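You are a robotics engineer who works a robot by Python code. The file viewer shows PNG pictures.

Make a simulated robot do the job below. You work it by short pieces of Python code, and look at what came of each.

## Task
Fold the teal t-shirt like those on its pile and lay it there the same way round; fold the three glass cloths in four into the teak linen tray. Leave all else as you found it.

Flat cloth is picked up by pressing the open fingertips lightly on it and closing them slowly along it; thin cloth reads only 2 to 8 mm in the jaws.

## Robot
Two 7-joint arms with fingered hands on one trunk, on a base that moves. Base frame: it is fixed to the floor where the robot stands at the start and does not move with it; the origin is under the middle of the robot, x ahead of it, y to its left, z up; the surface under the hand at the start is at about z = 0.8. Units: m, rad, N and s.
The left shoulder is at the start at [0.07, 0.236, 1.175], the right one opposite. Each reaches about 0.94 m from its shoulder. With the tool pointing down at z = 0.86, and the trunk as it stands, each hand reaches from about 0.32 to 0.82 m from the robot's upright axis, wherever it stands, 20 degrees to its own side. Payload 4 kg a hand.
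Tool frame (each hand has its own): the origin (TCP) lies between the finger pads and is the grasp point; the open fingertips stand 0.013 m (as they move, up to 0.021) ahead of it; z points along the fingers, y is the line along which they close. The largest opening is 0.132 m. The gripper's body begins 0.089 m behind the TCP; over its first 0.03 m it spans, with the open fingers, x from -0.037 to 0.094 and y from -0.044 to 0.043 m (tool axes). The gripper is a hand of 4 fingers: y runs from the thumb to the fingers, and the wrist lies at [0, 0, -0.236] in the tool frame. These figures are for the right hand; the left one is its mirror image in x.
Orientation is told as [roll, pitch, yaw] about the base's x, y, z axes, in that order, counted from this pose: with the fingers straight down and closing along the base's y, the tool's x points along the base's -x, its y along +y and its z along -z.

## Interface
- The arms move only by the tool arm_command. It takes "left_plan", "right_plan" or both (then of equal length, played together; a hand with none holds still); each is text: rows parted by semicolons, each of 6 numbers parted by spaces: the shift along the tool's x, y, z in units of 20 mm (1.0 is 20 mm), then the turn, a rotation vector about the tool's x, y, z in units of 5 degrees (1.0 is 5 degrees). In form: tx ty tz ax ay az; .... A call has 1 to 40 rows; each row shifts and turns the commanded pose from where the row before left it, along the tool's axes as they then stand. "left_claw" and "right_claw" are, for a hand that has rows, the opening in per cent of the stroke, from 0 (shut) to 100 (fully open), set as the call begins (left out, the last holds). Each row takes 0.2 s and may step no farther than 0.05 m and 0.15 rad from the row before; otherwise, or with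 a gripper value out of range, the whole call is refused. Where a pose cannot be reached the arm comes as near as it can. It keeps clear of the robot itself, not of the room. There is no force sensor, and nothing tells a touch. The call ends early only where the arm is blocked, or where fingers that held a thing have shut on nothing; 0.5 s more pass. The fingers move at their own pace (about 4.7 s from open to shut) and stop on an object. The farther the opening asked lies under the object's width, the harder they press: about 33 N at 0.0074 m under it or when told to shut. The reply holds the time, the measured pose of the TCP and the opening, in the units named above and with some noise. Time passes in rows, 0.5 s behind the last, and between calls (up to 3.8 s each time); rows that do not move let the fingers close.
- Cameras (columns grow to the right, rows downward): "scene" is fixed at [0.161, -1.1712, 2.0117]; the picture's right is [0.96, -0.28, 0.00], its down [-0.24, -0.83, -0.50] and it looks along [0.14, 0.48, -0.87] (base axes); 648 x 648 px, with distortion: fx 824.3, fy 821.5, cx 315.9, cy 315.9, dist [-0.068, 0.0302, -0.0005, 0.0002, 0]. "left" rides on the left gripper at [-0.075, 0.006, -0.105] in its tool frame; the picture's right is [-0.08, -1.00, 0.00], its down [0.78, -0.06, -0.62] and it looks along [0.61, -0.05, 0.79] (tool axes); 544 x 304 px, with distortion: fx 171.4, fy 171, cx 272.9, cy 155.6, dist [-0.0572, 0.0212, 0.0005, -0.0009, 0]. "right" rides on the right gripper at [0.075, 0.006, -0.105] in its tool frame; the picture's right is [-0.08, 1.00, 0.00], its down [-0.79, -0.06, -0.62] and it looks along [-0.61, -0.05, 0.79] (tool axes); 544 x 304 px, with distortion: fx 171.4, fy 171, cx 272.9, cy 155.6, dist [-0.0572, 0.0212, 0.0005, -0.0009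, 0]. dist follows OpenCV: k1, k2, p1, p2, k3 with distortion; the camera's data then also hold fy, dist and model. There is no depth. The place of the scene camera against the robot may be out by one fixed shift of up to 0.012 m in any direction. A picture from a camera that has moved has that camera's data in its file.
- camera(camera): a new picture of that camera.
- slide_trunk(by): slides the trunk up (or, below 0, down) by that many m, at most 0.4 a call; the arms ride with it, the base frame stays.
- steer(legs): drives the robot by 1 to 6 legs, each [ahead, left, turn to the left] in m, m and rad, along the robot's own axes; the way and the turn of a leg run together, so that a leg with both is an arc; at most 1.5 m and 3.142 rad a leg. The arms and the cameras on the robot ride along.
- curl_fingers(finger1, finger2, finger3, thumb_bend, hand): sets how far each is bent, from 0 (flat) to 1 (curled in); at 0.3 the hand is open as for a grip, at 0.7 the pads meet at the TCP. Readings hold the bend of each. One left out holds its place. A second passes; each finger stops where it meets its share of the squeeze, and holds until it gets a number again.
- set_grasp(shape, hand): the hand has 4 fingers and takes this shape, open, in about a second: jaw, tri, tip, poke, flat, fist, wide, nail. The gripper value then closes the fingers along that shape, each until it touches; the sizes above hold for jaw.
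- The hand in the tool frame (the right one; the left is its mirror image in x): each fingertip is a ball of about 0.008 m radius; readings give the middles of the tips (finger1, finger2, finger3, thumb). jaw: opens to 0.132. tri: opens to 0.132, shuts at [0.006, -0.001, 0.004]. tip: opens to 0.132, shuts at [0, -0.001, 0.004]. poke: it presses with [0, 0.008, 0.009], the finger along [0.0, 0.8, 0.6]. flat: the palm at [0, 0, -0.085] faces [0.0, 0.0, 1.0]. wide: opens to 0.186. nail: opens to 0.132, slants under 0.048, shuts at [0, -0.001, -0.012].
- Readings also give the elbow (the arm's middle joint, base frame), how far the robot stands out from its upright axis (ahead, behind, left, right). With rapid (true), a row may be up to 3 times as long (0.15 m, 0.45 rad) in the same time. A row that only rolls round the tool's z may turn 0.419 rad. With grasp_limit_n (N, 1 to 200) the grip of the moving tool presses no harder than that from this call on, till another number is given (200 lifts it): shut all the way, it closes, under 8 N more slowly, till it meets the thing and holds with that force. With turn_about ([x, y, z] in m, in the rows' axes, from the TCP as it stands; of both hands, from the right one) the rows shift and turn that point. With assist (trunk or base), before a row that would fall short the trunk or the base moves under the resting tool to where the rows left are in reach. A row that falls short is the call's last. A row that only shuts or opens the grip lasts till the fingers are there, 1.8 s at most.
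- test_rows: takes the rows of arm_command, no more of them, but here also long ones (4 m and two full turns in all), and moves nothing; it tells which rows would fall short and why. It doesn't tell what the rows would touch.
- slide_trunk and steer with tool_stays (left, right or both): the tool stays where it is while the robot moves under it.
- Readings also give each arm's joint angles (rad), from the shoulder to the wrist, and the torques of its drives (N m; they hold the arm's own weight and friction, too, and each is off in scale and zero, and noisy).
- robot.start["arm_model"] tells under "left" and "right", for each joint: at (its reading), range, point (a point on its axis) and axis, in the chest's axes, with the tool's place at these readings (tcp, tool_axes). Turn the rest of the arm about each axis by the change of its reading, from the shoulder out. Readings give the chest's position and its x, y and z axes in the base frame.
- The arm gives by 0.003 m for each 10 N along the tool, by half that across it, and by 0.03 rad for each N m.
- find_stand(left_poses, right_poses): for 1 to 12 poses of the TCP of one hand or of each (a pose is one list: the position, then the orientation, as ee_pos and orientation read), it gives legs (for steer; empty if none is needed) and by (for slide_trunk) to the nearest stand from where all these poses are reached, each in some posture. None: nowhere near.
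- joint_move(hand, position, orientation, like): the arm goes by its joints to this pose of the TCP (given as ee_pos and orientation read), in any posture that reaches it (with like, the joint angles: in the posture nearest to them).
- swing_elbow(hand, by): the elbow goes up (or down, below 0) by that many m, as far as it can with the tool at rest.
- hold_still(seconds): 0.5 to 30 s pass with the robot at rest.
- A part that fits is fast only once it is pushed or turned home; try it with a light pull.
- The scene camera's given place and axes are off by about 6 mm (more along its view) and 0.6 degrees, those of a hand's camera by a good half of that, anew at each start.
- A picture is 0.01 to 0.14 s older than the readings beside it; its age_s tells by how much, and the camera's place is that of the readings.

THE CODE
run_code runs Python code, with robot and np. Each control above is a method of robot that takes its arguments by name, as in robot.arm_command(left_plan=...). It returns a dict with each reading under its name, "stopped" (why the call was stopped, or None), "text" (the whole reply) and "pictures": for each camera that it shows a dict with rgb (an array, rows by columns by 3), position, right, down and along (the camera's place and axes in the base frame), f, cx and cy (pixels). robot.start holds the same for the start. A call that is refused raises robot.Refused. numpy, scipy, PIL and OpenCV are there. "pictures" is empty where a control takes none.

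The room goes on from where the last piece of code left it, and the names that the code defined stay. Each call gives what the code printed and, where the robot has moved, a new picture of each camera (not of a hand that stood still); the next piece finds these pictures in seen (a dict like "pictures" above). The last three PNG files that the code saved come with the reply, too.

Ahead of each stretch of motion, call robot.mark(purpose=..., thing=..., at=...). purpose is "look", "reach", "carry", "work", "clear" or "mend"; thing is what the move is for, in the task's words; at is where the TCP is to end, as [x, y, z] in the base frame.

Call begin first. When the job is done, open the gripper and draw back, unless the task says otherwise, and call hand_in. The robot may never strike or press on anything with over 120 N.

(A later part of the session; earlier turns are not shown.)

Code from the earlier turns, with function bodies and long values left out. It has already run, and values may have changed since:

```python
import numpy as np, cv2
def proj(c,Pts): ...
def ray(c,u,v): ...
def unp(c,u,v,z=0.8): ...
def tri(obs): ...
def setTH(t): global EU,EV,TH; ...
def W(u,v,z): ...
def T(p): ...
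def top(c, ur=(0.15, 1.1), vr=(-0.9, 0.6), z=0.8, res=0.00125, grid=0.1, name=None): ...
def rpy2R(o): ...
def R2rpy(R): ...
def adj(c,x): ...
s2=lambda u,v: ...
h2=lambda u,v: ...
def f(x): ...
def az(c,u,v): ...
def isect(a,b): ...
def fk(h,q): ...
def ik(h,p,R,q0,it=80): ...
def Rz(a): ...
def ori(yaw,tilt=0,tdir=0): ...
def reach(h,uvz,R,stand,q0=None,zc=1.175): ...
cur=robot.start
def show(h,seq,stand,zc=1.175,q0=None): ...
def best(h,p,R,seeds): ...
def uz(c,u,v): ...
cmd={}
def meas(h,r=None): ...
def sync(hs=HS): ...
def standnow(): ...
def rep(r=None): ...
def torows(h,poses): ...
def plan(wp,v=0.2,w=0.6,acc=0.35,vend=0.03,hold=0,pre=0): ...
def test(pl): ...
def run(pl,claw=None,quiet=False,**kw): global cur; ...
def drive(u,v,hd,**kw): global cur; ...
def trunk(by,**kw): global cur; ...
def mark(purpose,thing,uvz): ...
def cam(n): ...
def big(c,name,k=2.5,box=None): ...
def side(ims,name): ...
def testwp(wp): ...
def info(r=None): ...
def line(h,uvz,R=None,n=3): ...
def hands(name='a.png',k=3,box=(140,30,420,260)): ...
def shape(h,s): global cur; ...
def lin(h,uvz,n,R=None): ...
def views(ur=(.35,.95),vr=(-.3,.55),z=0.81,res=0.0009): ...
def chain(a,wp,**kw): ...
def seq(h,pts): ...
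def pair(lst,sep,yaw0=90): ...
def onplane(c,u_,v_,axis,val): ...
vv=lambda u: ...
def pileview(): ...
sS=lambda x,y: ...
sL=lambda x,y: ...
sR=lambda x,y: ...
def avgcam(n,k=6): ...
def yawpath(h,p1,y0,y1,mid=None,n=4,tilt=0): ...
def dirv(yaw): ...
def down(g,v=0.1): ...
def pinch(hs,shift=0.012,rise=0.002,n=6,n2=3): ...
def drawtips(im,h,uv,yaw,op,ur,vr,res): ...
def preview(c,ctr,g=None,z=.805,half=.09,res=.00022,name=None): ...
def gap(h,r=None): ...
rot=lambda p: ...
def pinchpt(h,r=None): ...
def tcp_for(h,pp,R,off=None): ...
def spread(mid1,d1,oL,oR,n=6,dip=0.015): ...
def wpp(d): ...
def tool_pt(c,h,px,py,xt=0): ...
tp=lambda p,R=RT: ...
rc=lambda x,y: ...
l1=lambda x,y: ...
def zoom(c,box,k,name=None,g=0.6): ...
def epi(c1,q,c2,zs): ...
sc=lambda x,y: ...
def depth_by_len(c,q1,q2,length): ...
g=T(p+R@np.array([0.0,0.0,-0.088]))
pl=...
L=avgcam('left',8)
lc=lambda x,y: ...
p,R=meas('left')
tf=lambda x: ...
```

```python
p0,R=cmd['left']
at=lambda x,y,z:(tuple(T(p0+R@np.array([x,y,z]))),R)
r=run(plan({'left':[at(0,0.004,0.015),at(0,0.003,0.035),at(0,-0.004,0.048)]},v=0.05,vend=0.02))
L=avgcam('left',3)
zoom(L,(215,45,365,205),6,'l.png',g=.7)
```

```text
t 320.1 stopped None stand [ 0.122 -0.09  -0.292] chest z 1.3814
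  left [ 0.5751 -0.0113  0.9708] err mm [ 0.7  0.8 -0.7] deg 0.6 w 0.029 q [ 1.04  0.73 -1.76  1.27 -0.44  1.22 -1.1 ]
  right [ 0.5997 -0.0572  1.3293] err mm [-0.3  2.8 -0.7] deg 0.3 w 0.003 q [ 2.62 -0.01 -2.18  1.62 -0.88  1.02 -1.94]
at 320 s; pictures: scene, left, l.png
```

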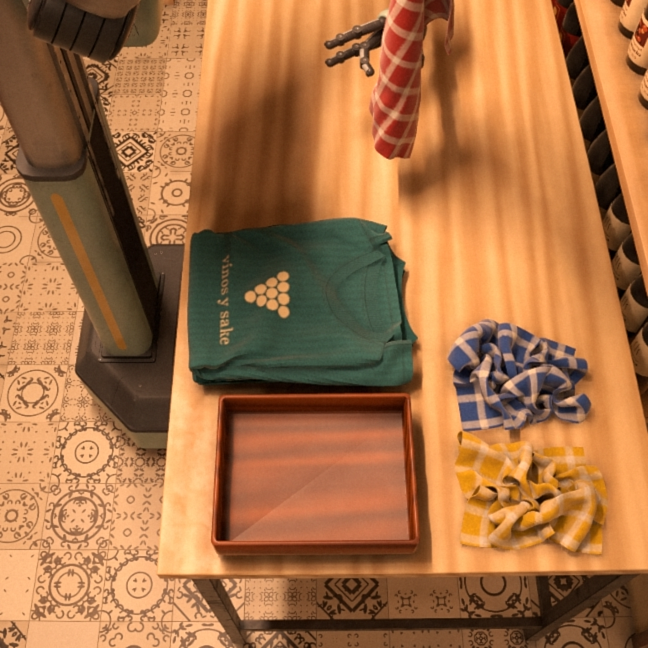

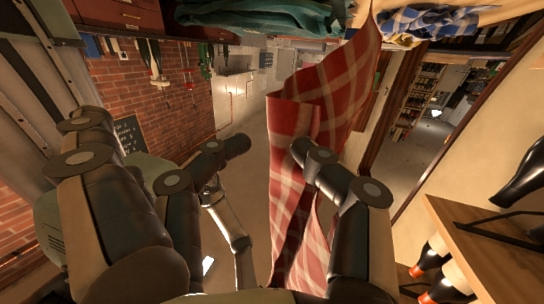

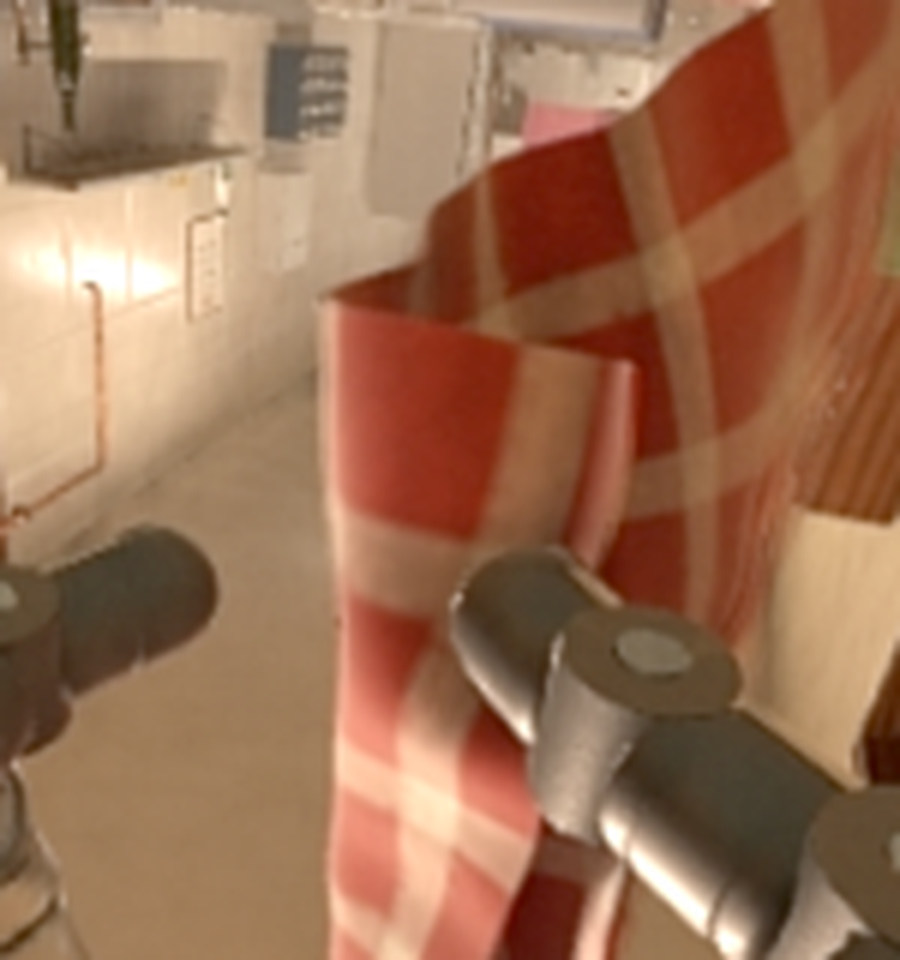

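```python
L=avgcam('left',3);L=avgcam('left',6)
zoom(L,(215,45,395,255),4.5,'l.png',g=.7)
lc=lambda x,y:(215+x/6-.5,45+y/6-.5)
p,R=meas('left');tf=lambda x:(R.T@(W(*x)-p)).round(4)
for nm,a_,b,l in [('7: 0-2',(558,350),(428,812),.081),('edge 0-2',(635,362),(530,862),.081),('sil 0-2',(325,300),(335,765),.081)]:
    A,B=depth_by_len(L,lc(*a_),lc(*b),l);print(nm,tf(A),tf(B))
```

```text
7: 0-2 [-0.0268 -0.0252  0.0251] [ 0.0536 -0.0178  0.0188]
edge 0-2 [-0.0303 -0.0321  0.0137] [ 0.0503 -0.0332  0.0056]
sil 0-2 [-0.027   0.0054  0.0371] [ 0.0534 -0.0016  0.029 ]
at 322 s; pictures: l.png
```

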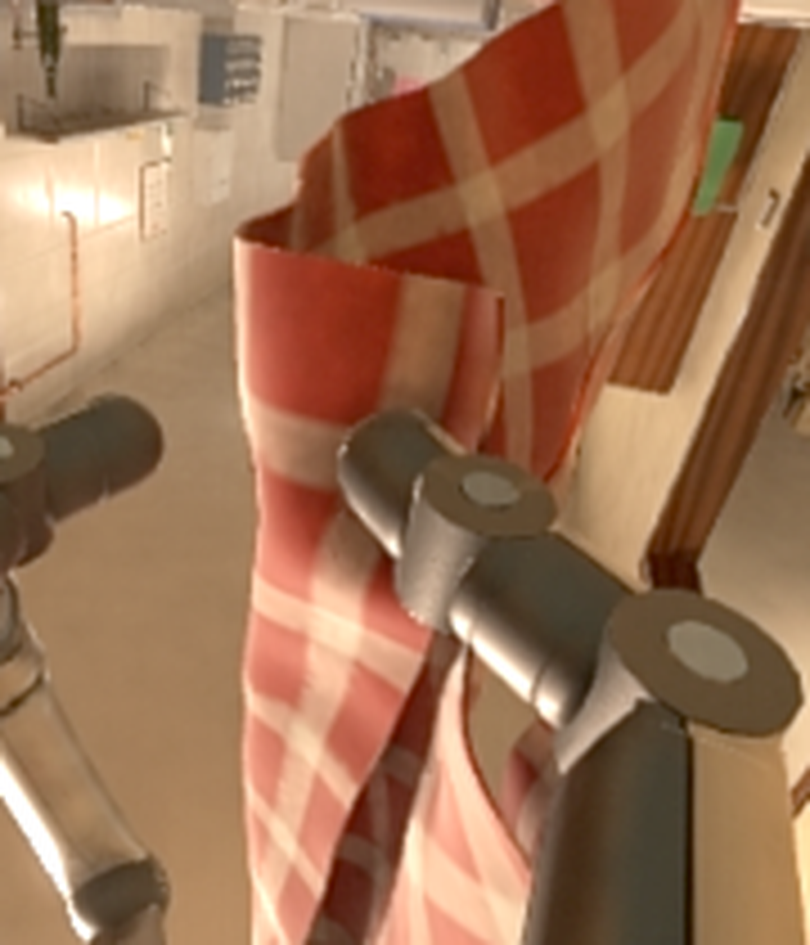

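```python
p0,R=cmd['left']
pl=plan({'left':[at(0,-0.008,-0.003),at(0,-0.018,-0.003)],'right':[((0.60,-0.06,1.33),ori(219)),((0.60,-0.06,1.33),ori(232))]},v=0.06,w=0.3,acc=0.1,hold=2)
r=run(pl)
L=avgcam('left',3);L=avgcam('left',4)
zoom(L,(215,45,395,255),4.5,'l.png',g=.7)
```

```text
t 324.7 stopped None stand [ 0.122 -0.09  -0.292] chest z 1.3818
  left [ 0.5932 -0.0144  0.9708] err mm [ 0.8  1.  -1. ] deg 0.6 w 0.029 q [ 1.05  0.68 -1.77  1.19 -0.44  1.25 -1.09]
  right [ 0.6    -0.0574  1.3292] err mm [ 0.   2.6 -0.8] deg 0.4 w 0.003 q [ 2.65 -0.02 -2.21  1.63 -0.82  1.03 -2.35]
at 325 s; pictures: scene, right, left, l.png
```

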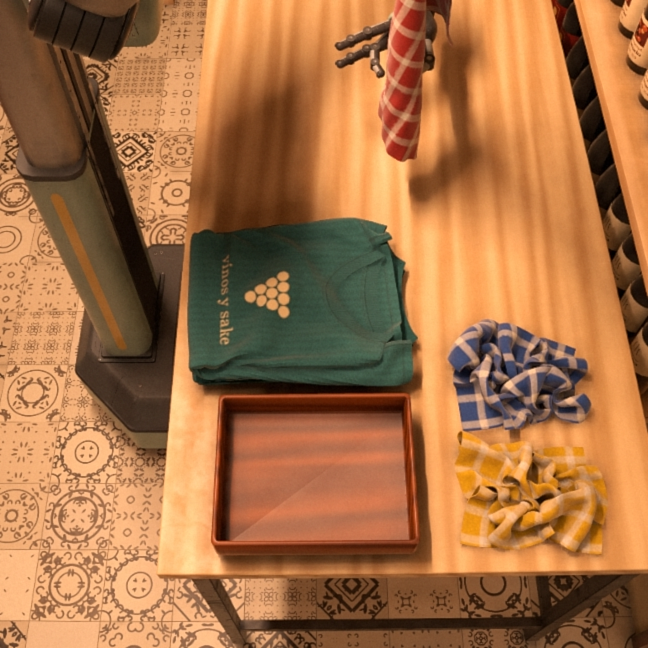

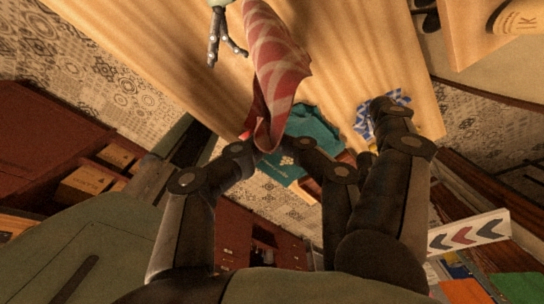

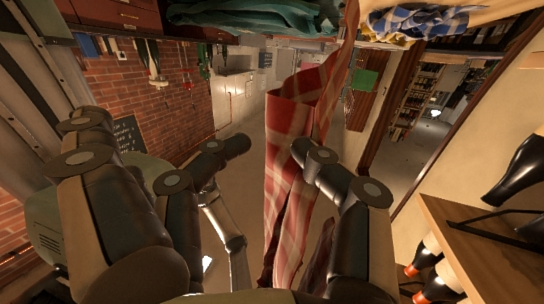

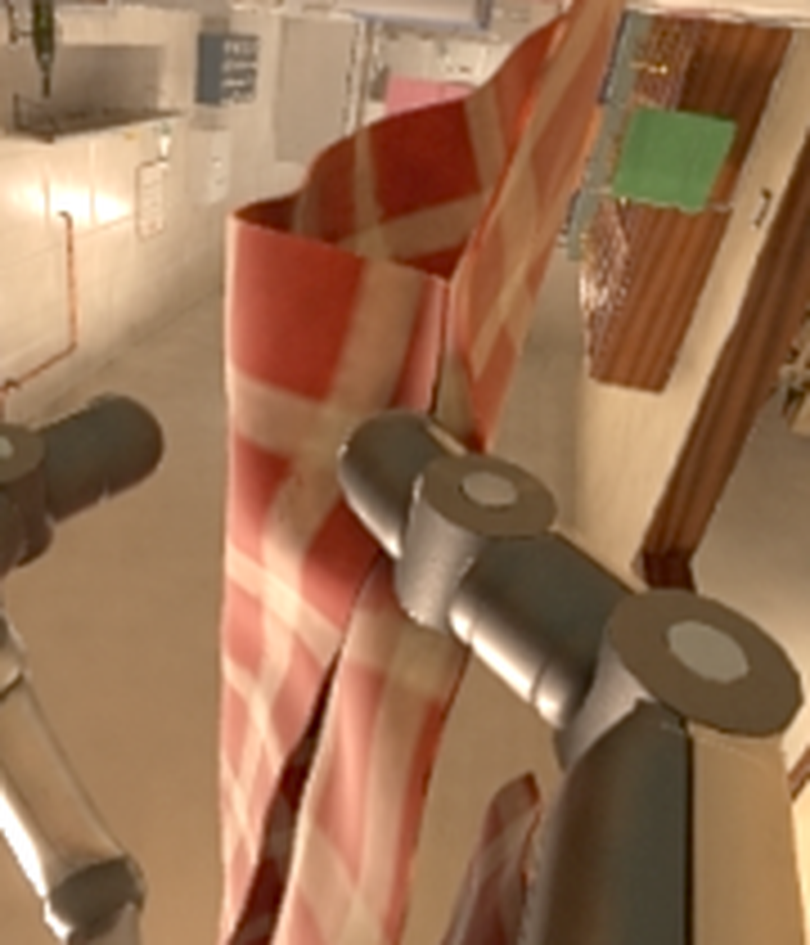

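```python
p0,R=cmd['left']
mark('mend','red glass cloth',(0.565,0.095,1.125))
wl=[at(0,0.01,-0.07),((0.605,0.10,1.02),ori(80,79,260)),((0.58,0.11,1.085),ori(92,74,272)),((0.565,0.10,1.125),ori(100,70,280))]
wr=[((0.60,-0.06,1.33),ori(y)) for y in (205,145,80,20)]
pl=plan({'left':wl,'right':wr},v=0.12,w=0.7,acc=0.08,vend=0.015,hold=2)
t=test(pl);print(t['text'][:30])
if 'short' not in t['text']:
    r=run(pl,claw={'left':0.03})
    L=avgcam('left',3);L=avgcam('left',3);Rr=avgcam('right',3)
    zoom(L,(190,10,380,250),4.3,'l.png',g=.7);zoom(Rr,(205,0,340,170),6,'r.png',g=.7)
```

```text
37 rows: every row is in reach
left fingertips at the last pose, as now bent (base frame): [[0.472, -0.023, 1.106], [0.549, -0.055, 1.122], [0.47, -0.039, 1.149], [0.595, -0.057, 1.123]]
right fingertips at the last pose, as now bent (base frame): [[0.534, -0.139, 1.325], [0.562, -0.207, 1.324], [0.58, -0.134, 1.325], [0.564, -0.222, 1.327]]
every row is in reach
left fin
t 332.5 stopped None stand [ 0.122 -0.09  -0.292] chest z 1.3814
  left [0.565  0.1021 1.1236] err mm [ 0.   2.1 -1.4] deg 0.3 w 0.0305 q [ 1.06  1.49 -1.48  2.08 -0.32  0.66 -0.63]
  right [ 0.5996 -0.0569  1.3292] err mm [-0.4  3.1 -0.8] deg 0.5 w 0.003 q [ 2.48  0.02 -1.99  1.54 -1.23  0.92  1.13]
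at 333 s; pictures: scene, right, left, l.png, r.png
```

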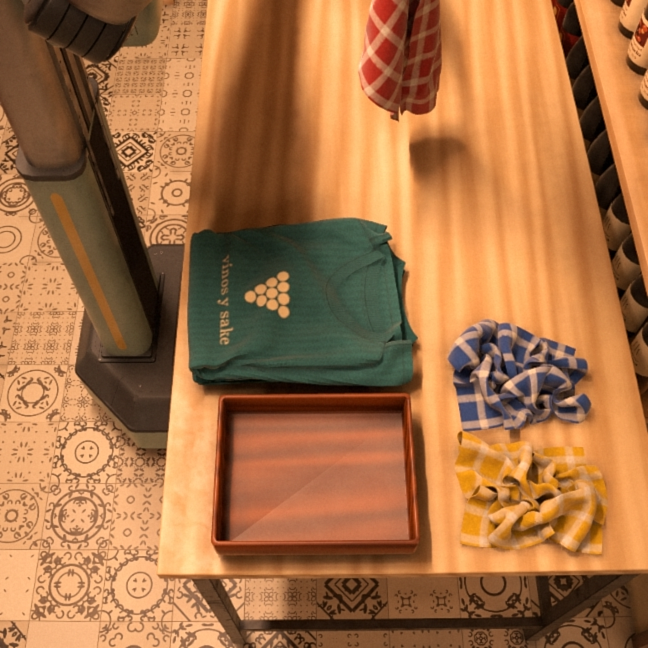

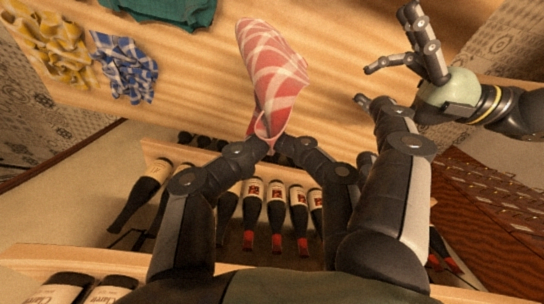

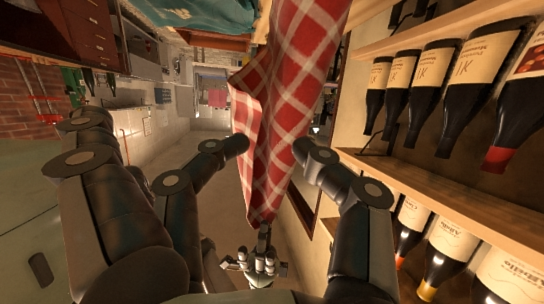

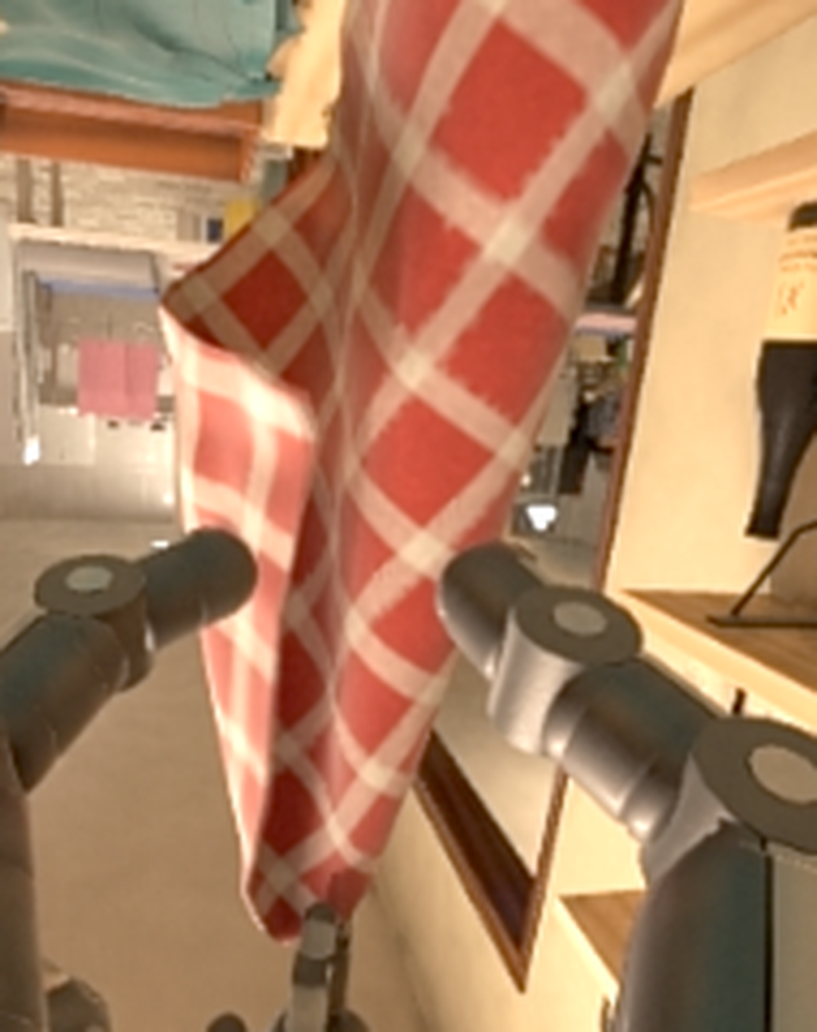

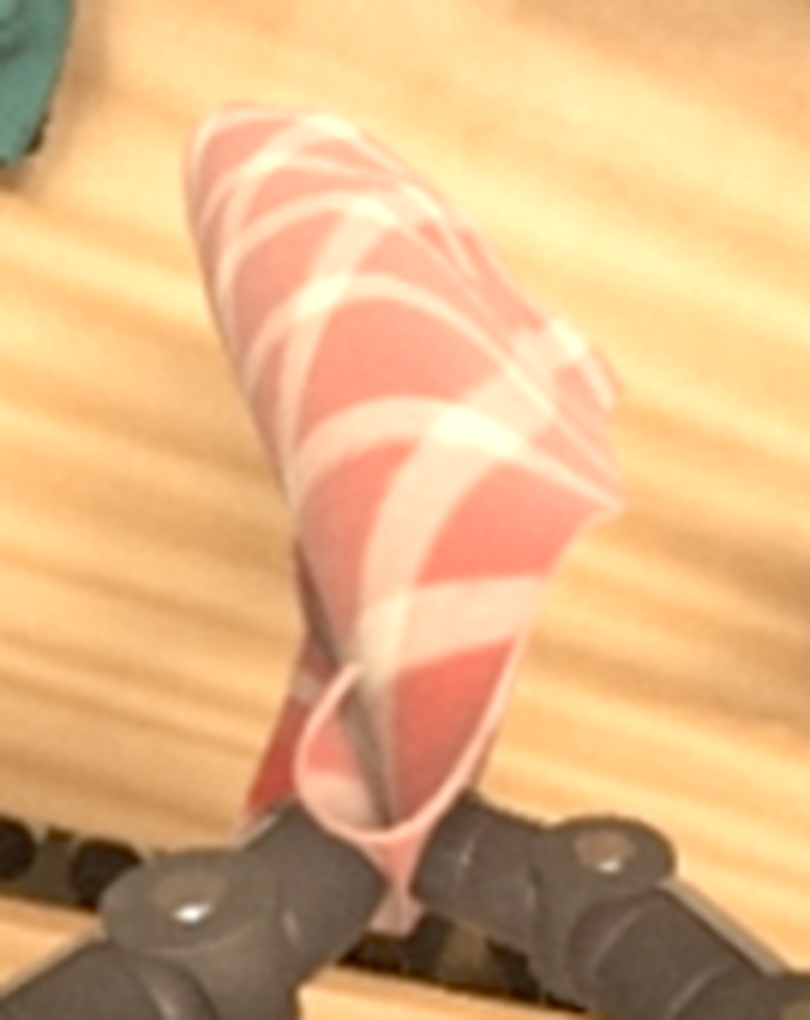

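```python
L=avgcam('left',6);Rr=avgcam('right',4)
zoom(L,(215,40,345,190),7,'l.png',g=.8)
from scipy.optimize import least_squares
def gridfit(c,px,ij,d0=0.2):
    "depths along the rays so that distances match the stripe grid (45 mm)"
    rs=[ray(c,*q) for q in px];o=rs[0][0];D=np.array([d/np.linalg.norm(d) for _,d in rs]);ij=np.array(ij,float)*0.045
    def f(t):
        X=D*t[:,None];return [np.linalg.norm(X[i]-X[j])-np.linalg.norm(ij[i]-ij[j]) for i in range(len(t)) for j in range(i) if np.linalg.norm(ij[i]-ij[j])<0.07]
    out=[]
    for k in range(30):
        s=least_squares(f,d0+np.random.randn(len(px))*0.025)
        if not any(np.abs(s.x-x).max()<0.003 for _,x in out): out.append((s.cost,s.x))
    out.sort(key=lambda a:a[0]);return [(np.sqrt(2*c_),np.array([T(o+d*t) for d,t in zip(D,x)])) for c_,x in out[:3]]
p,res=tri([(L,262.1,105.3),(Rr,307.8,65.3)]);print(T(p).round(4),res)
pT,R=meas('left');print(R.T@(p-pT))
```

```text
[ 0.5683 -0.0016  1.0968] [np.float64(0.0018628267635000914), np.float64(0.0018628267635000181)]
[0.00935258 0.01480382 0.10576978]
at 338 s; pictures: l.png
```

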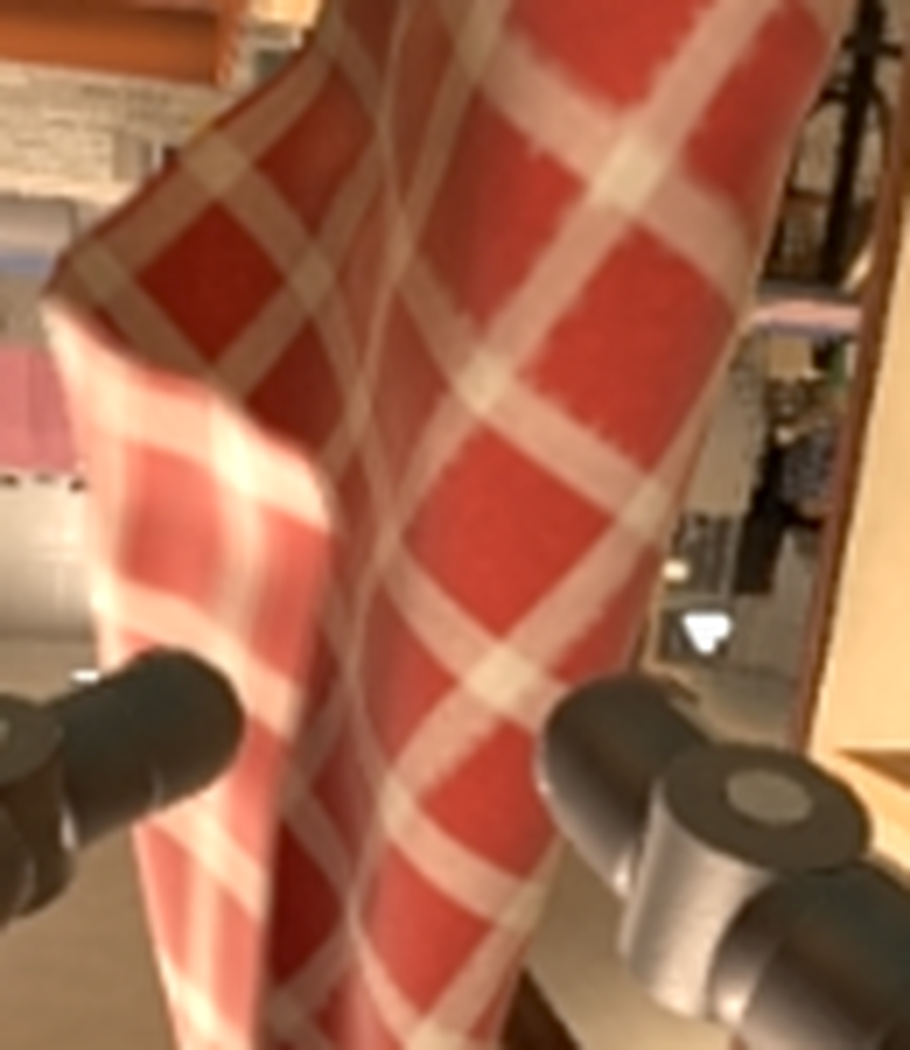

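```python
lc=lambda x,y:(215+x/7-.5,40+y/7-.5)
pT,R=meas('left');tf=lambda x:(R.T@(W(*x)-pT)).round(3)
print('body')
for e,X in gridfit(L,[lc(*q) for q in [(628,178),(485,385),(648,510),(508,678),(388,555),(400,815),(525,908)]],[(0,0),(1,0),(1,1),(2,1),(2,0),(3,1),(3,2)]):
    print(round(e,4),[list(tf(x)) for x in X])
print('flap')
for e,X in gridfit(L,[lc(*q) for q in [(240,440),(108,385),(222,660),(102,598),(325,500),(297,715)]],[(0,0),(1,0),(0,1),(1,1),(-0.51,0),(-0.51,1)]):
    print(round(e,4),[list(tf(x)) for x in X])
print(depth_by_len(L,lc(325,500),lc(262,895),0.09),[tf(x) for x in depth_by_len(L,lc(325,500),lc(262,895),0.09)])
```

```text
body
0.0058 [[np.float64(-0.034), np.float64(-0.04), np.float64(0.153)], [np.float64(0.008), np.float64(-0.017), np.float64(0.152)], [np.float64(0.024), np.float64(-0.052), np.float64(0.129)], [np.float64(0.062), np.float64(-0.027), np.float64(0.12)], [np.float64(0.051), np.float64(0.001), np.float64(0.154)], [np.float64(0.099), np.float64(-0.006), np.float64(0.117)], [np.float64(0.126), np.float64(-0.039), np.float64(0.117)]]
0.0066 [[np.float64(-0.035), np.float64(-0.039), np.float64(0.148)], [np.float64(0.006), np.float64(-0.016), np.float64(0.144)], [np.float64(0.028), np.float64(-0.054), np.float64(0.139)], [np.float64(0.063), np.float64(-0.027), np.float64(0.122)], [np.float64(0.03), np.float64(0.002), np.float64(0.111)], [np.float64(0.095), np.float64(-0.006), np.float64(0.112)], [np.float64(0.125), np.float64(-0.039), np.float64(0.116)]]
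0.0071 [[np.float64(-0.034), np.float64(-0.04), np.float64(0.152)], [np.float64(0.008), np.float64(-0.017), np.float64(0.15)], [np.float64(0.024), np.float64(-0.052), np.float64(0.128)], [np.float64(0.064), np.float64(-0.027), np.float64(0.123)], [np.float64(0.05), np.float64(0.001), np.float64(0.152)], [np.float64(0.083), np.float64(-0.005), np.float64(0.096)], [np.float64(0.074), np.float64(-0.028), np.float64(0.059)]]
flap
0.0051 [[np.float64(0.008), np.float64(0.03), np.float64(0.109)], [np.float64(0.011), np.float64(0.061), np.float64(0.142)], [np.float64(0.053), np.float64(0.034), np.float64(0.105)], [np.float64(0.058), np.float64(0.064), np.float64(0.136)], [np.float64(0.011), np.float64(0.014), np.float64(0.092)], [np.float64(0.054), np.float64(0.017), np.float64(0.089)]]
0.0124 [[np.float64(0.018), np.float64(0.033), np.float64(0.134)], [np.float64(-0.003), np.float64(0.052), np.float64(0.1)], [np.float64(0.052), np.float64(0.033), np.float64(0.103)], [np.float64(0.022), np.float64(0.048), np.float64(0.07)], [np.float64(0.034), np.float64(0.016), np.float64(0.143)], [np.float64(0.068), np.float64(0.019), np.float64(0.109)]]
0.0292 [[np.float64(0.025), np.float64(0.035), np.float64(0.151)], [np.float64(0.009), np.float64(0.059), np.float64(0.134)], [np.float64(0.062), np.float64(0.036), np.float64(0.12)], [np.float64(0.066), np.float64(0.068), np.float64(0.151)], [np.float64(0.041), np.float64(0.016), np.float64(0.16)], [np.float64(0.073), np.float64(0.019), np.float64(0.117)]]
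(array([ 0.5733, -0.032 ,  1.1062]), array([ 0.5636, -0.0331,  1.1957])) [array([0.029, 0.015, 0.132]), array([0.113, 0.025, 0.101])]
at 338 s; pictures: none, as the robot has not moved
```

```python
G=T(pT+R@np.array([0.025,0.028,0.111]));print(G)
Rg=ori(76,70,256);zg=T(Rg[:,2]);yg=T(Rg[:,1])
Gt=G-zg*0.005-yg*0.004
mark('mend','red glass cloth',tuple(Gt))
r=run(plan({'left':[(tuple(Gt-zg*0.07),ori(84,70,264)),(tuple(Gt-zg*0.038),Rg)]},v=0.08,vend=0.02))
L=avgcam('left',4)
zoom(L,(200,50,360,215),6,'l.png',g=.8)
```

```text
[ 0.55712825 -0.01396891  1.10972298]
t 340.0 stopped None stand [ 0.122 -0.09  -0.292] chest z 1.3813
  left [0.5713 0.0256 1.1231] err mm [ 0.5  1.4 -1.3] deg 0.5 w 0.0305 q [ 1.22  1.11 -1.49  1.83 -0.7   0.86 -0.86]
  right [ 0.5999 -0.0571  1.3291] err mm [-0.1  2.9 -0.9] deg 0.5 w 0.003 q [ 2.48  0.02 -1.98  1.55 -1.23  0.92  1.13]
at 340 s; pictures: scene, left, l.png
```

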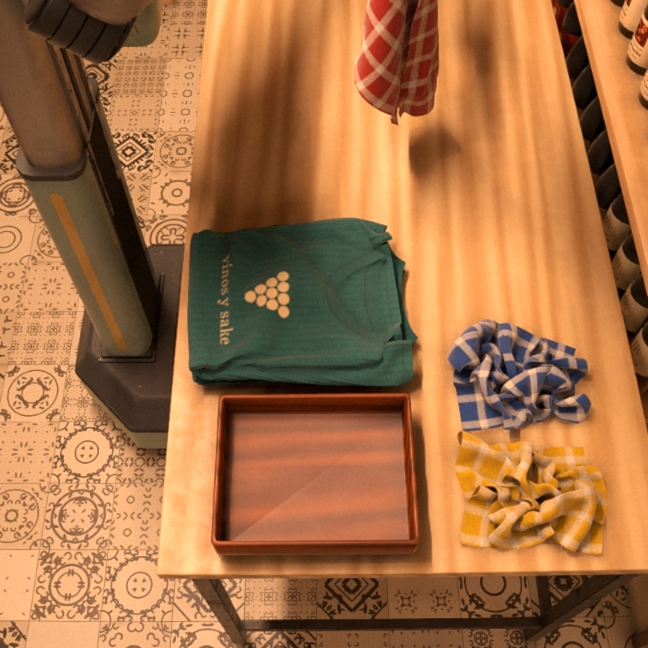

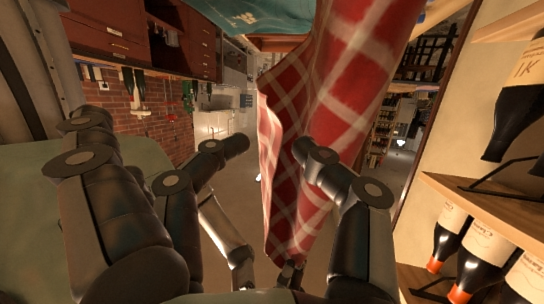

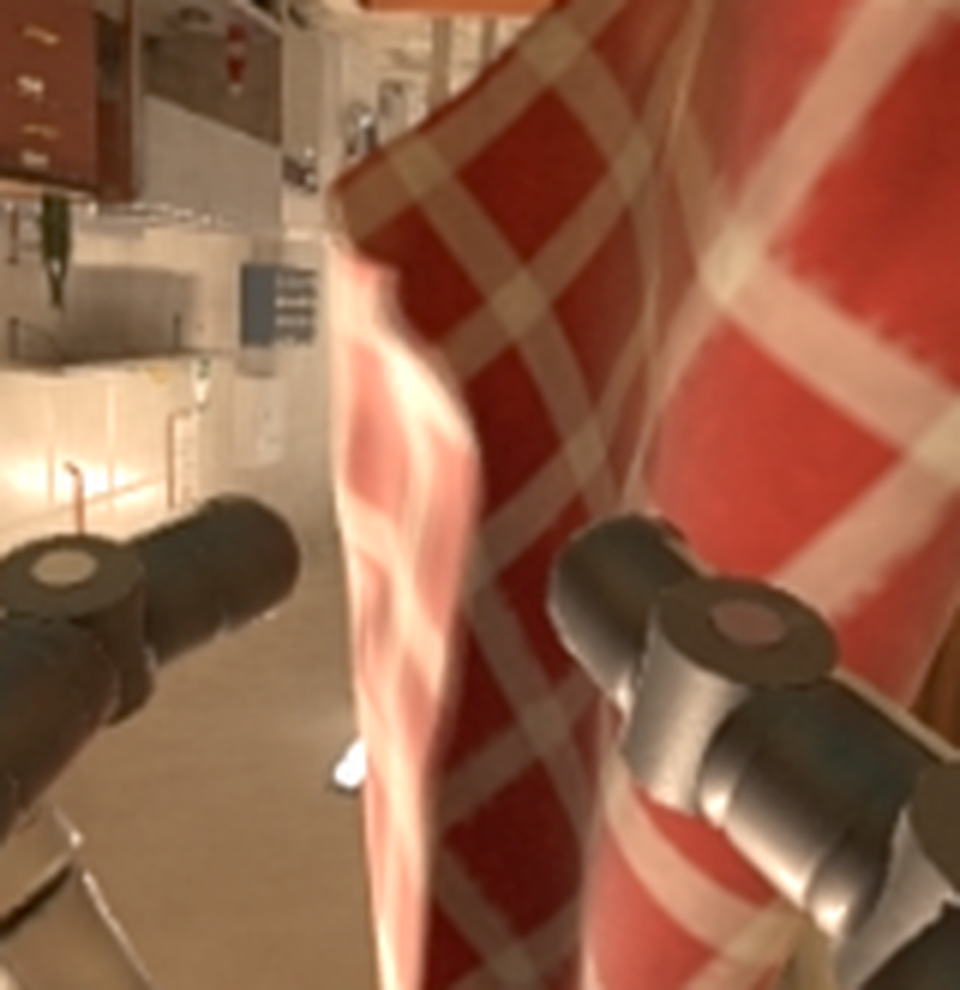

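```python
Rr=avgcam('right',3)
pT,R=meas('left');p,res=tri([(L,200+470/6-.5,50+420/6-.5),(Rr,307.8,65.3)]);c_=R.T@(p-pT);print(c_.round(4),res)
print([tf(x) for x in depth_by_len(L,(200+472/6,50+440/6),(200+448/6,50+690/6),0.045)])
p0,R=cmd['left']
dz=float(np.clip(c_[2]+0.022-0.005,0.03,0.055));print(dz)
r=run(plan({'left':[at(float(np.clip(c_[0]+0.022,-0.008,0.008)),-0.001,dz)]},v=0.05,vend=0.02))
L=avgcam('left',3)
zoom(L,(200,50,360,215),6,'l.png',g=.8)
```

```text
[-0.0063 -0.0027  0.0341] [np.float64(0.0011764897206771006), np.float64(0.0011764897206771163)]
[array([ 0.005, -0.006,  0.049]), array([ 0.048, -0.006,  0.034])]
0.05108112428449977
t 344.5 stopped None stand [ 0.122 -0.09  -0.292] chest z 1.3813
  left [ 0.56   -0.0238  1.1142] err mm [ 0.5  1.4 -0.3] deg 0.5 w 0.0305 q [ 1.2   1.05 -1.51  1.9  -0.61  0.74 -0.78]
  right [ 0.5999 -0.0573  1.3291] err mm [-0.1  2.7 -0.9] deg 0.5 w 0.003 q [ 2.48  0.02 -1.98  1.54 -1.23  0.92  1.13]
at 345 s; pictures: scene, left, l.png
```

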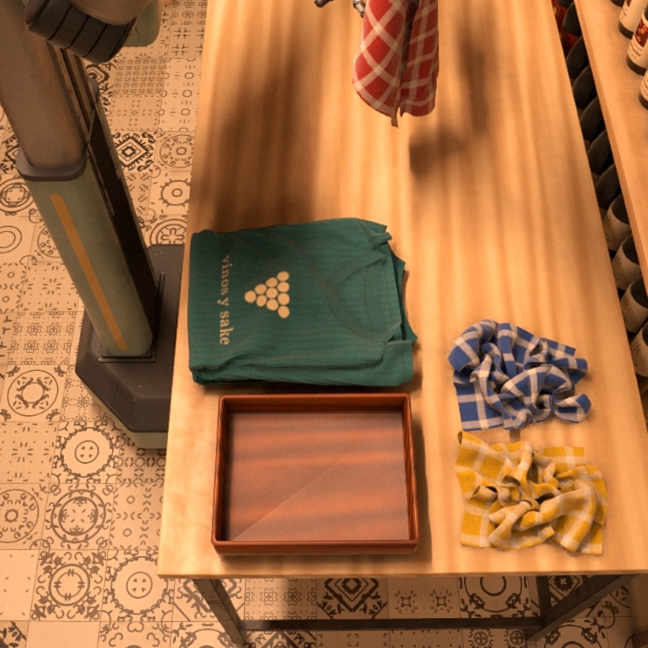

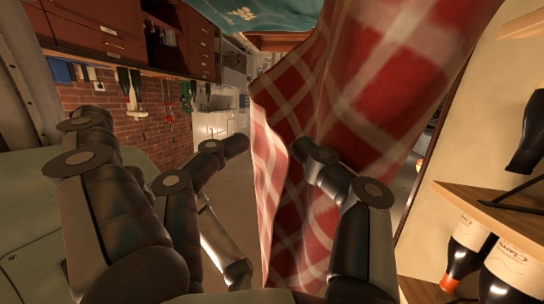

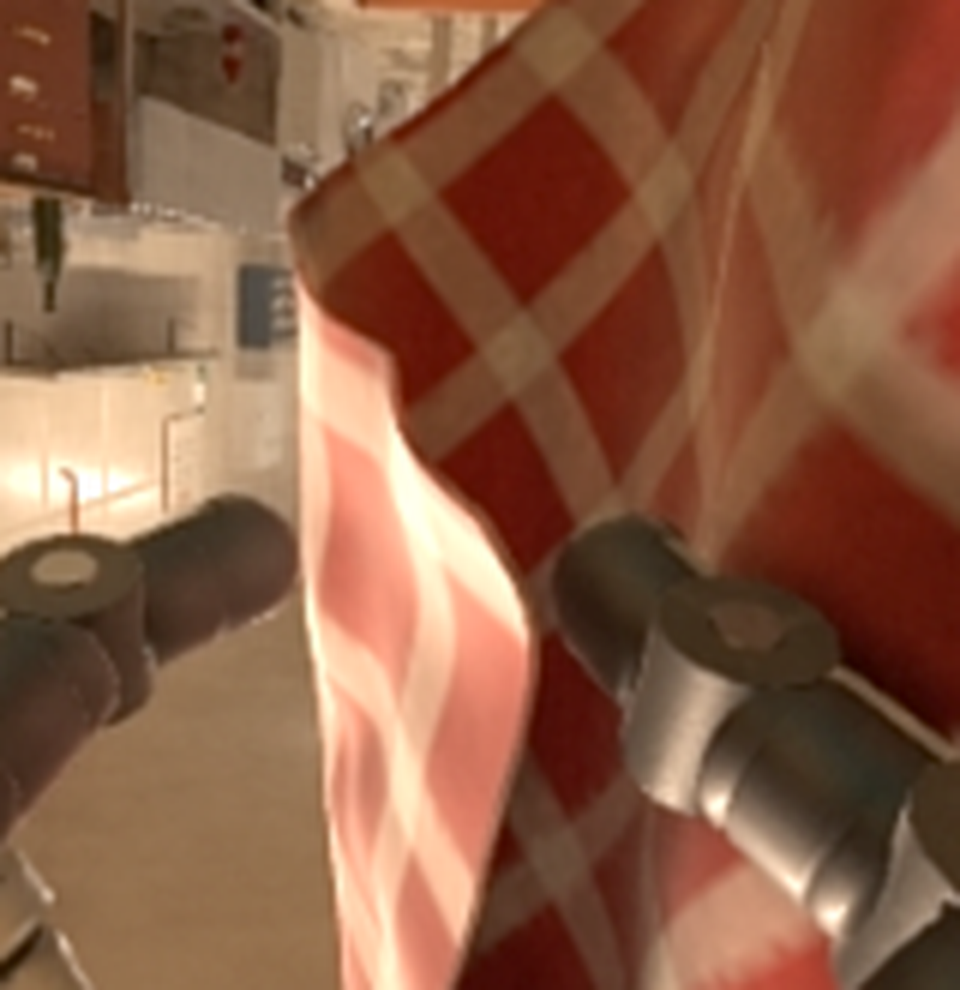

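```python
r=run({'left':[cmd['left']]*5},claw={'left':0},grasp_limit_n=12)
print(cur['left_bend'],gap('left'));La=cam('left')
wp=spread((0.43,-0.03,1.25),(0,0.226,0),lambda s:ori(76+14*s,70*(1-s),256+14*s),lambda s:ori(20),dip=0.008)
mark('carry','red glass cloth',wp['left'][-1][0])
pl=plan(wp,v=0.12,w=0.5,acc=0.15,hold=2)
t=test(pl);print(t['text'][:300])
zoom(La,(200,50,360,215),5,'l.png',g=.8)
```

```text
t 347.1 stopped None stand [ 0.122 -0.09  -0.292] chest z 1.3814
  left [ 0.5597 -0.0237  1.1143] err mm [ 0.3  1.5 -0.2] deg 0.6 w 0.0 q [ 1.19  1.05 -1.5   1.9  -0.6   0.74 -0.78]
  right [ 0.5999 -0.057   1.3292] err mm [-0.1  3.  -0.8] deg 0.5 w 0.003 q [ 2.48  0.02 -1.98  1.54 -1.23  0.92  1.13]
[0.12, 0.7, 0.12, 0.7] 0.016341970505419474
start sep 0.21886103085907882
18 rows: left hand would fall short: row 11, 12, 13, 14, 15, 16 (row 11: joint 4, 5 at its end (1 is at the shoulder); short by 0.008 m and 0.052 rad; the last pose is in reach with the trunk moved by -0.05 m; with assist the robot looks for a place from which the rows are in reach)
left fingertips at the last pose, as now bent (base frame): [[0.357, 0.015, 1.255], [0.43, -0.029, 1.247], [0.344, -0.03, 1.255], [0.445, -0.034, 1.25]]
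right fingertips at the last pose, as now bent (base frame): [[0.348, -0.174, 1.249], [0.377, -0.241, 1.248], [0.394, -0.17, 1.249], [0.378, -0.259, 1.251]]
left hand would fall short: row 11, 12, 13, 14, 15, 16 (row 11: joint 4, 5 at its end (1 is at the shoulder); short by 0.008 m and 0.052 rad; the last pose is in reach with the trunk moved by -0.05 m; with assist the robot looks for a place from which the rows are in reach)
left fingertips at the la
at 347 s; pictures: scene, left, l.png
```

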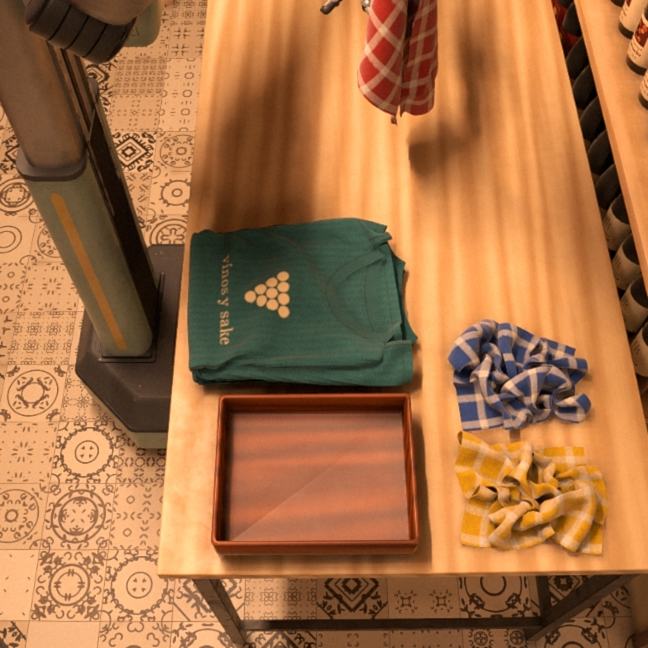

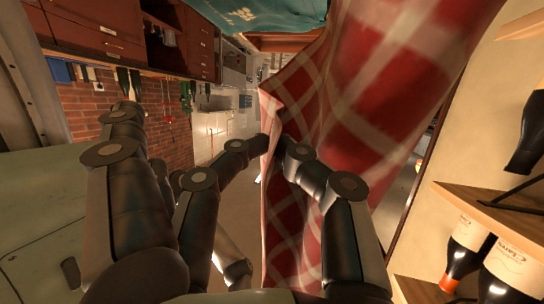

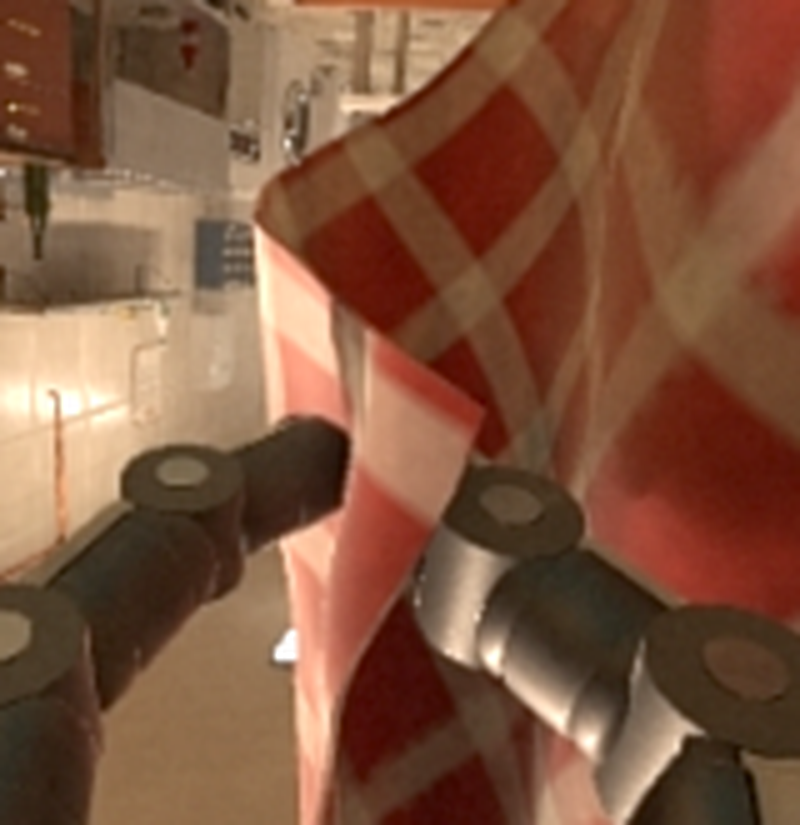

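```python
for um in (0.47,0.49,0.51):
    wp=spread((um,-0.03,1.245),(0,0.226,0),lambda s:ori(76+14*s,70*(1-s),256+14*s),lambda s:ori(20),dip=0.008)
    pl=plan(wp,v=0.12,w=0.5,acc=0.15,hold=2)
    t=test(pl);print(um,t['text'][:100])
    if 'short' not in t['text']: break
if 'short' not in t['text']:
    mark('carry','red glass cloth',wp['left'][-1][0])
    r=run(pl)
    S=avgcam('scene',2);zoom(S,(250,0,450,220),4,'s.png',g=.9);hands()
```

```text
start sep 0.21886103085907882
18 rows: every row is in reach
left fingertips at the last pose, as now bent (base frame): [[0.407, 0.001, 1.246], [0.468, -0.04, 1.242], [0.394, -0.044, 1.245], [0.483, -0.044, 1.245]]
right fingertips at the last pose, as now bent (base frame): [[0.387, -0.185, 1.244], [0.415, -0.252, 1.243], [0.433, -0.18, 1.244], [0.417, -0.27, 1.246]]
0.47 every row is in reach
left fingertips at the last pose, as now bent (base frame): [[0.407, 0.001, 1.
t 352.6 stopped None stand [ 0.122 -0.09  -0.292] chest z 1.3813
  left [0.4694 0.0857 1.249 ] err mm [ 0.3  2.3 -1.4] deg 0.3 w 0.0 q [ 2.29  0.8  -1.66  2.43 -1.46  0.65  0.08]
  right [ 0.4704 -0.1412  1.2476] err mm [-0.1  2.  -1.2] deg 0.3 w 0.003 q [ 2.43  0.38 -1.81  2.27 -1.11  0.66  1.59]
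at 353 s; pictures: scene, right, left, s.png, a.png
```

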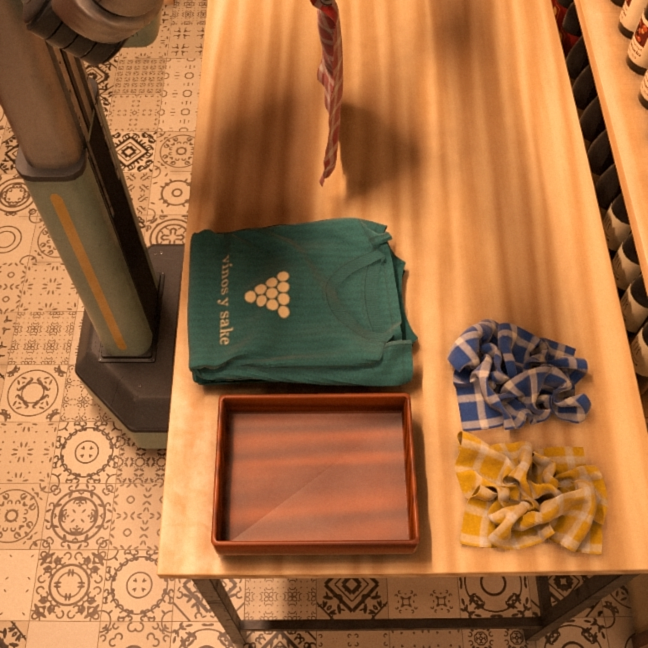

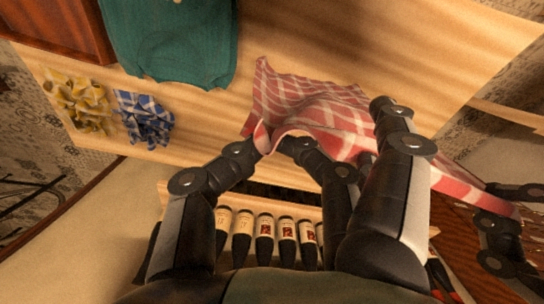

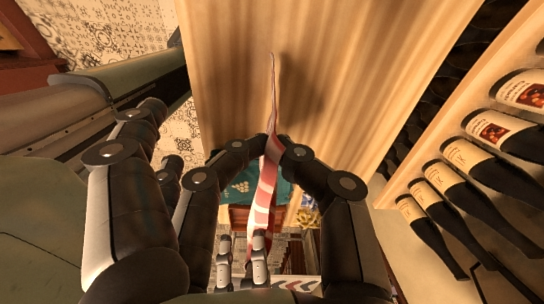

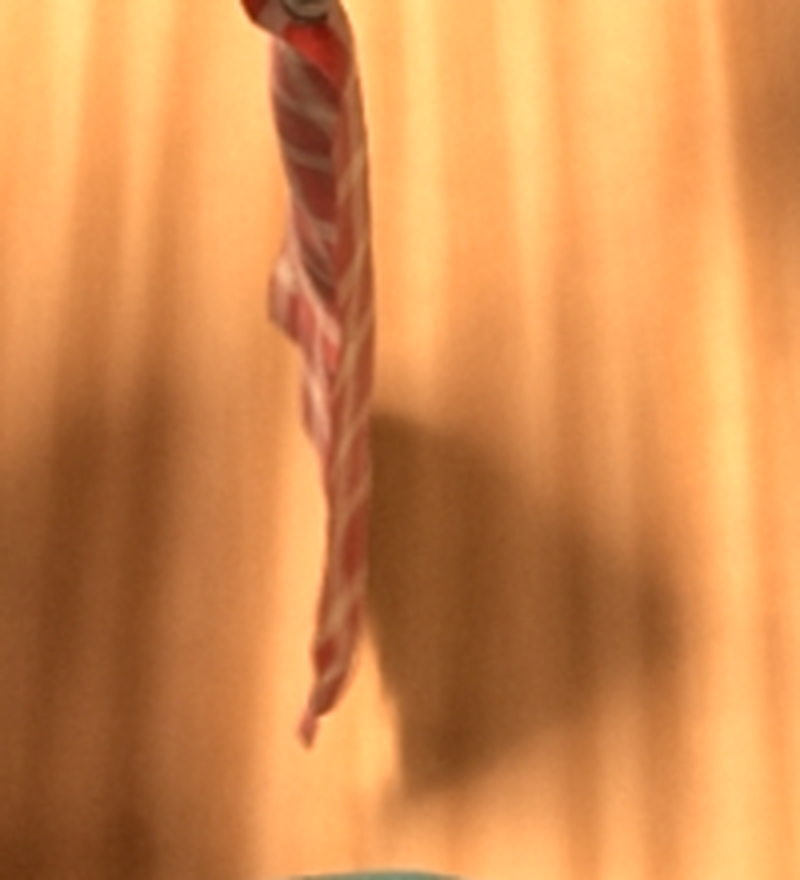

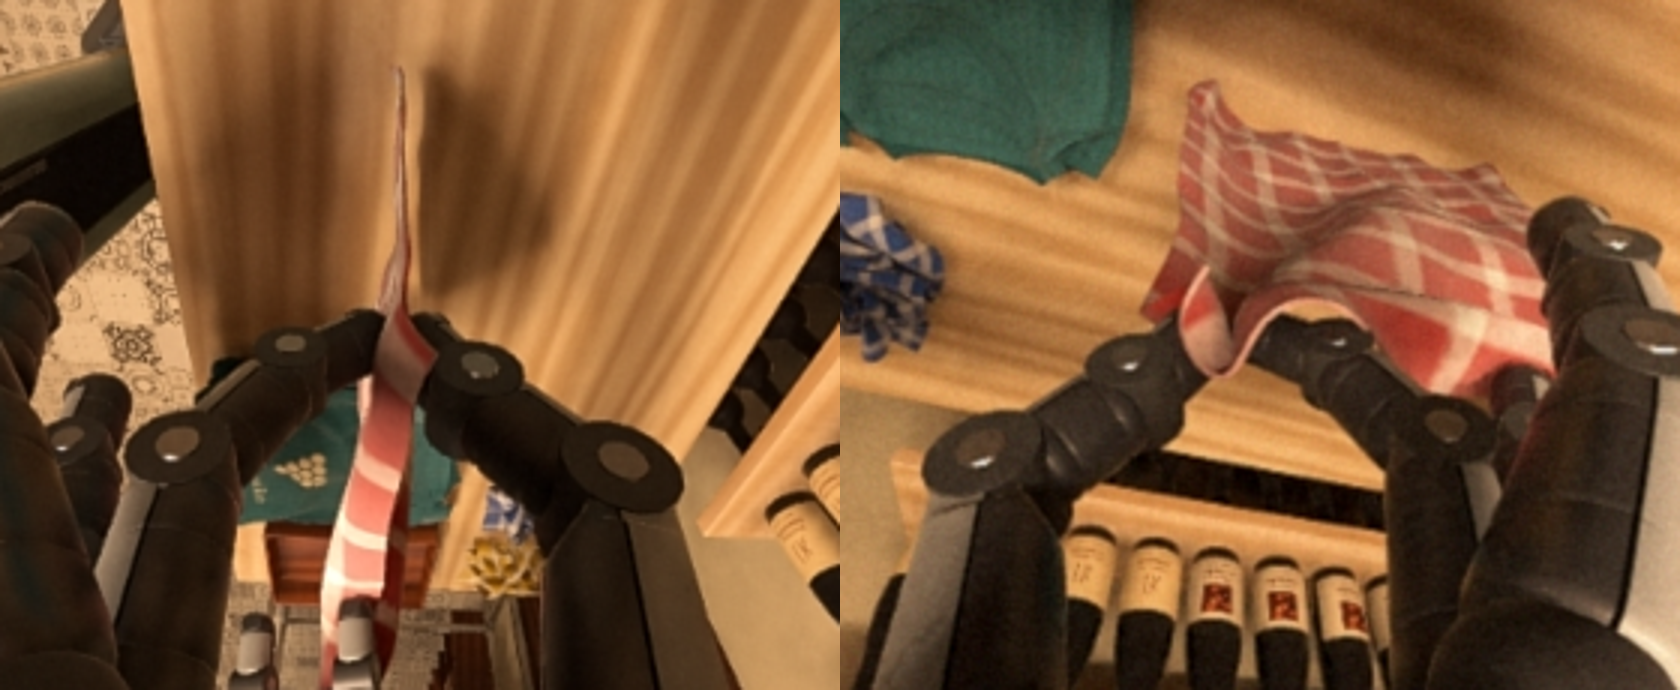

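```python
p,res=tri([(S,325.8,185.8),(cam('right'),263.5,56.8)]);print(T(p),res)
path=[(0.478,1.212),(0.52,1.186),(0.60,1.102),(0.70,0.995)]
wp=wpp({'left':[((u,0.084,z),ori(90)) for u,z in path],'right':[((u,-0.146,z),ori(20)) for u,z in path]})
mark('work','red glass cloth',wp['right'][-1][0])
pl=plan(wp,v=0.11,hold=1)
t=test(pl);print(t['text'][:30])
if 'short' not in t['text']:
    r=run(pl)
    views(ur=(.40,.82),vr=(-.25,.2),z=0.806,res=0.00065)
```

```text
[ 0.47082335 -0.16779403  0.86106066] [np.float64(0.0031107652307734174), np.float64(0.0031107652307733277)]
19 rows: every row is in reach
left fingertips at the last pose, as now bent (base frame): [[0.63, -0.061, 0.996], [0.692, -0.102, 0.993], [0.618, -0.106, 0.996], [0.705, -0.106, 0.996]]
right fingertips at the last pose, as now bent (base frame): [[0.608, -0.25, 0.994], [0.636, -0.317, 0.993], [0.654, -0.245, 0.994], [0.638, -0.334, 0.996]]
every row is in reach
left fin
t 361.5 stopped None stand [ 0.122 -0.09  -0.292] chest z 1.3807
  left [0.7008 0.0838 0.9994] err mm [ 0.7 -0.2 -1.1] deg 0.5 w 0.0 q [ 1.82  0.44 -2.19  1.56 -1.04  0.22 -0.46]
  right [ 0.6998 -0.1436  0.9981] err mm [-0.6  2.7 -0.8] deg 0.3 w 0.003 q [ 1.8   0.13 -2.19  1.42 -1.01  0.31  0.96]
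at 362 s; pictures: scene, right, left, a.png, b.png, c.png
```

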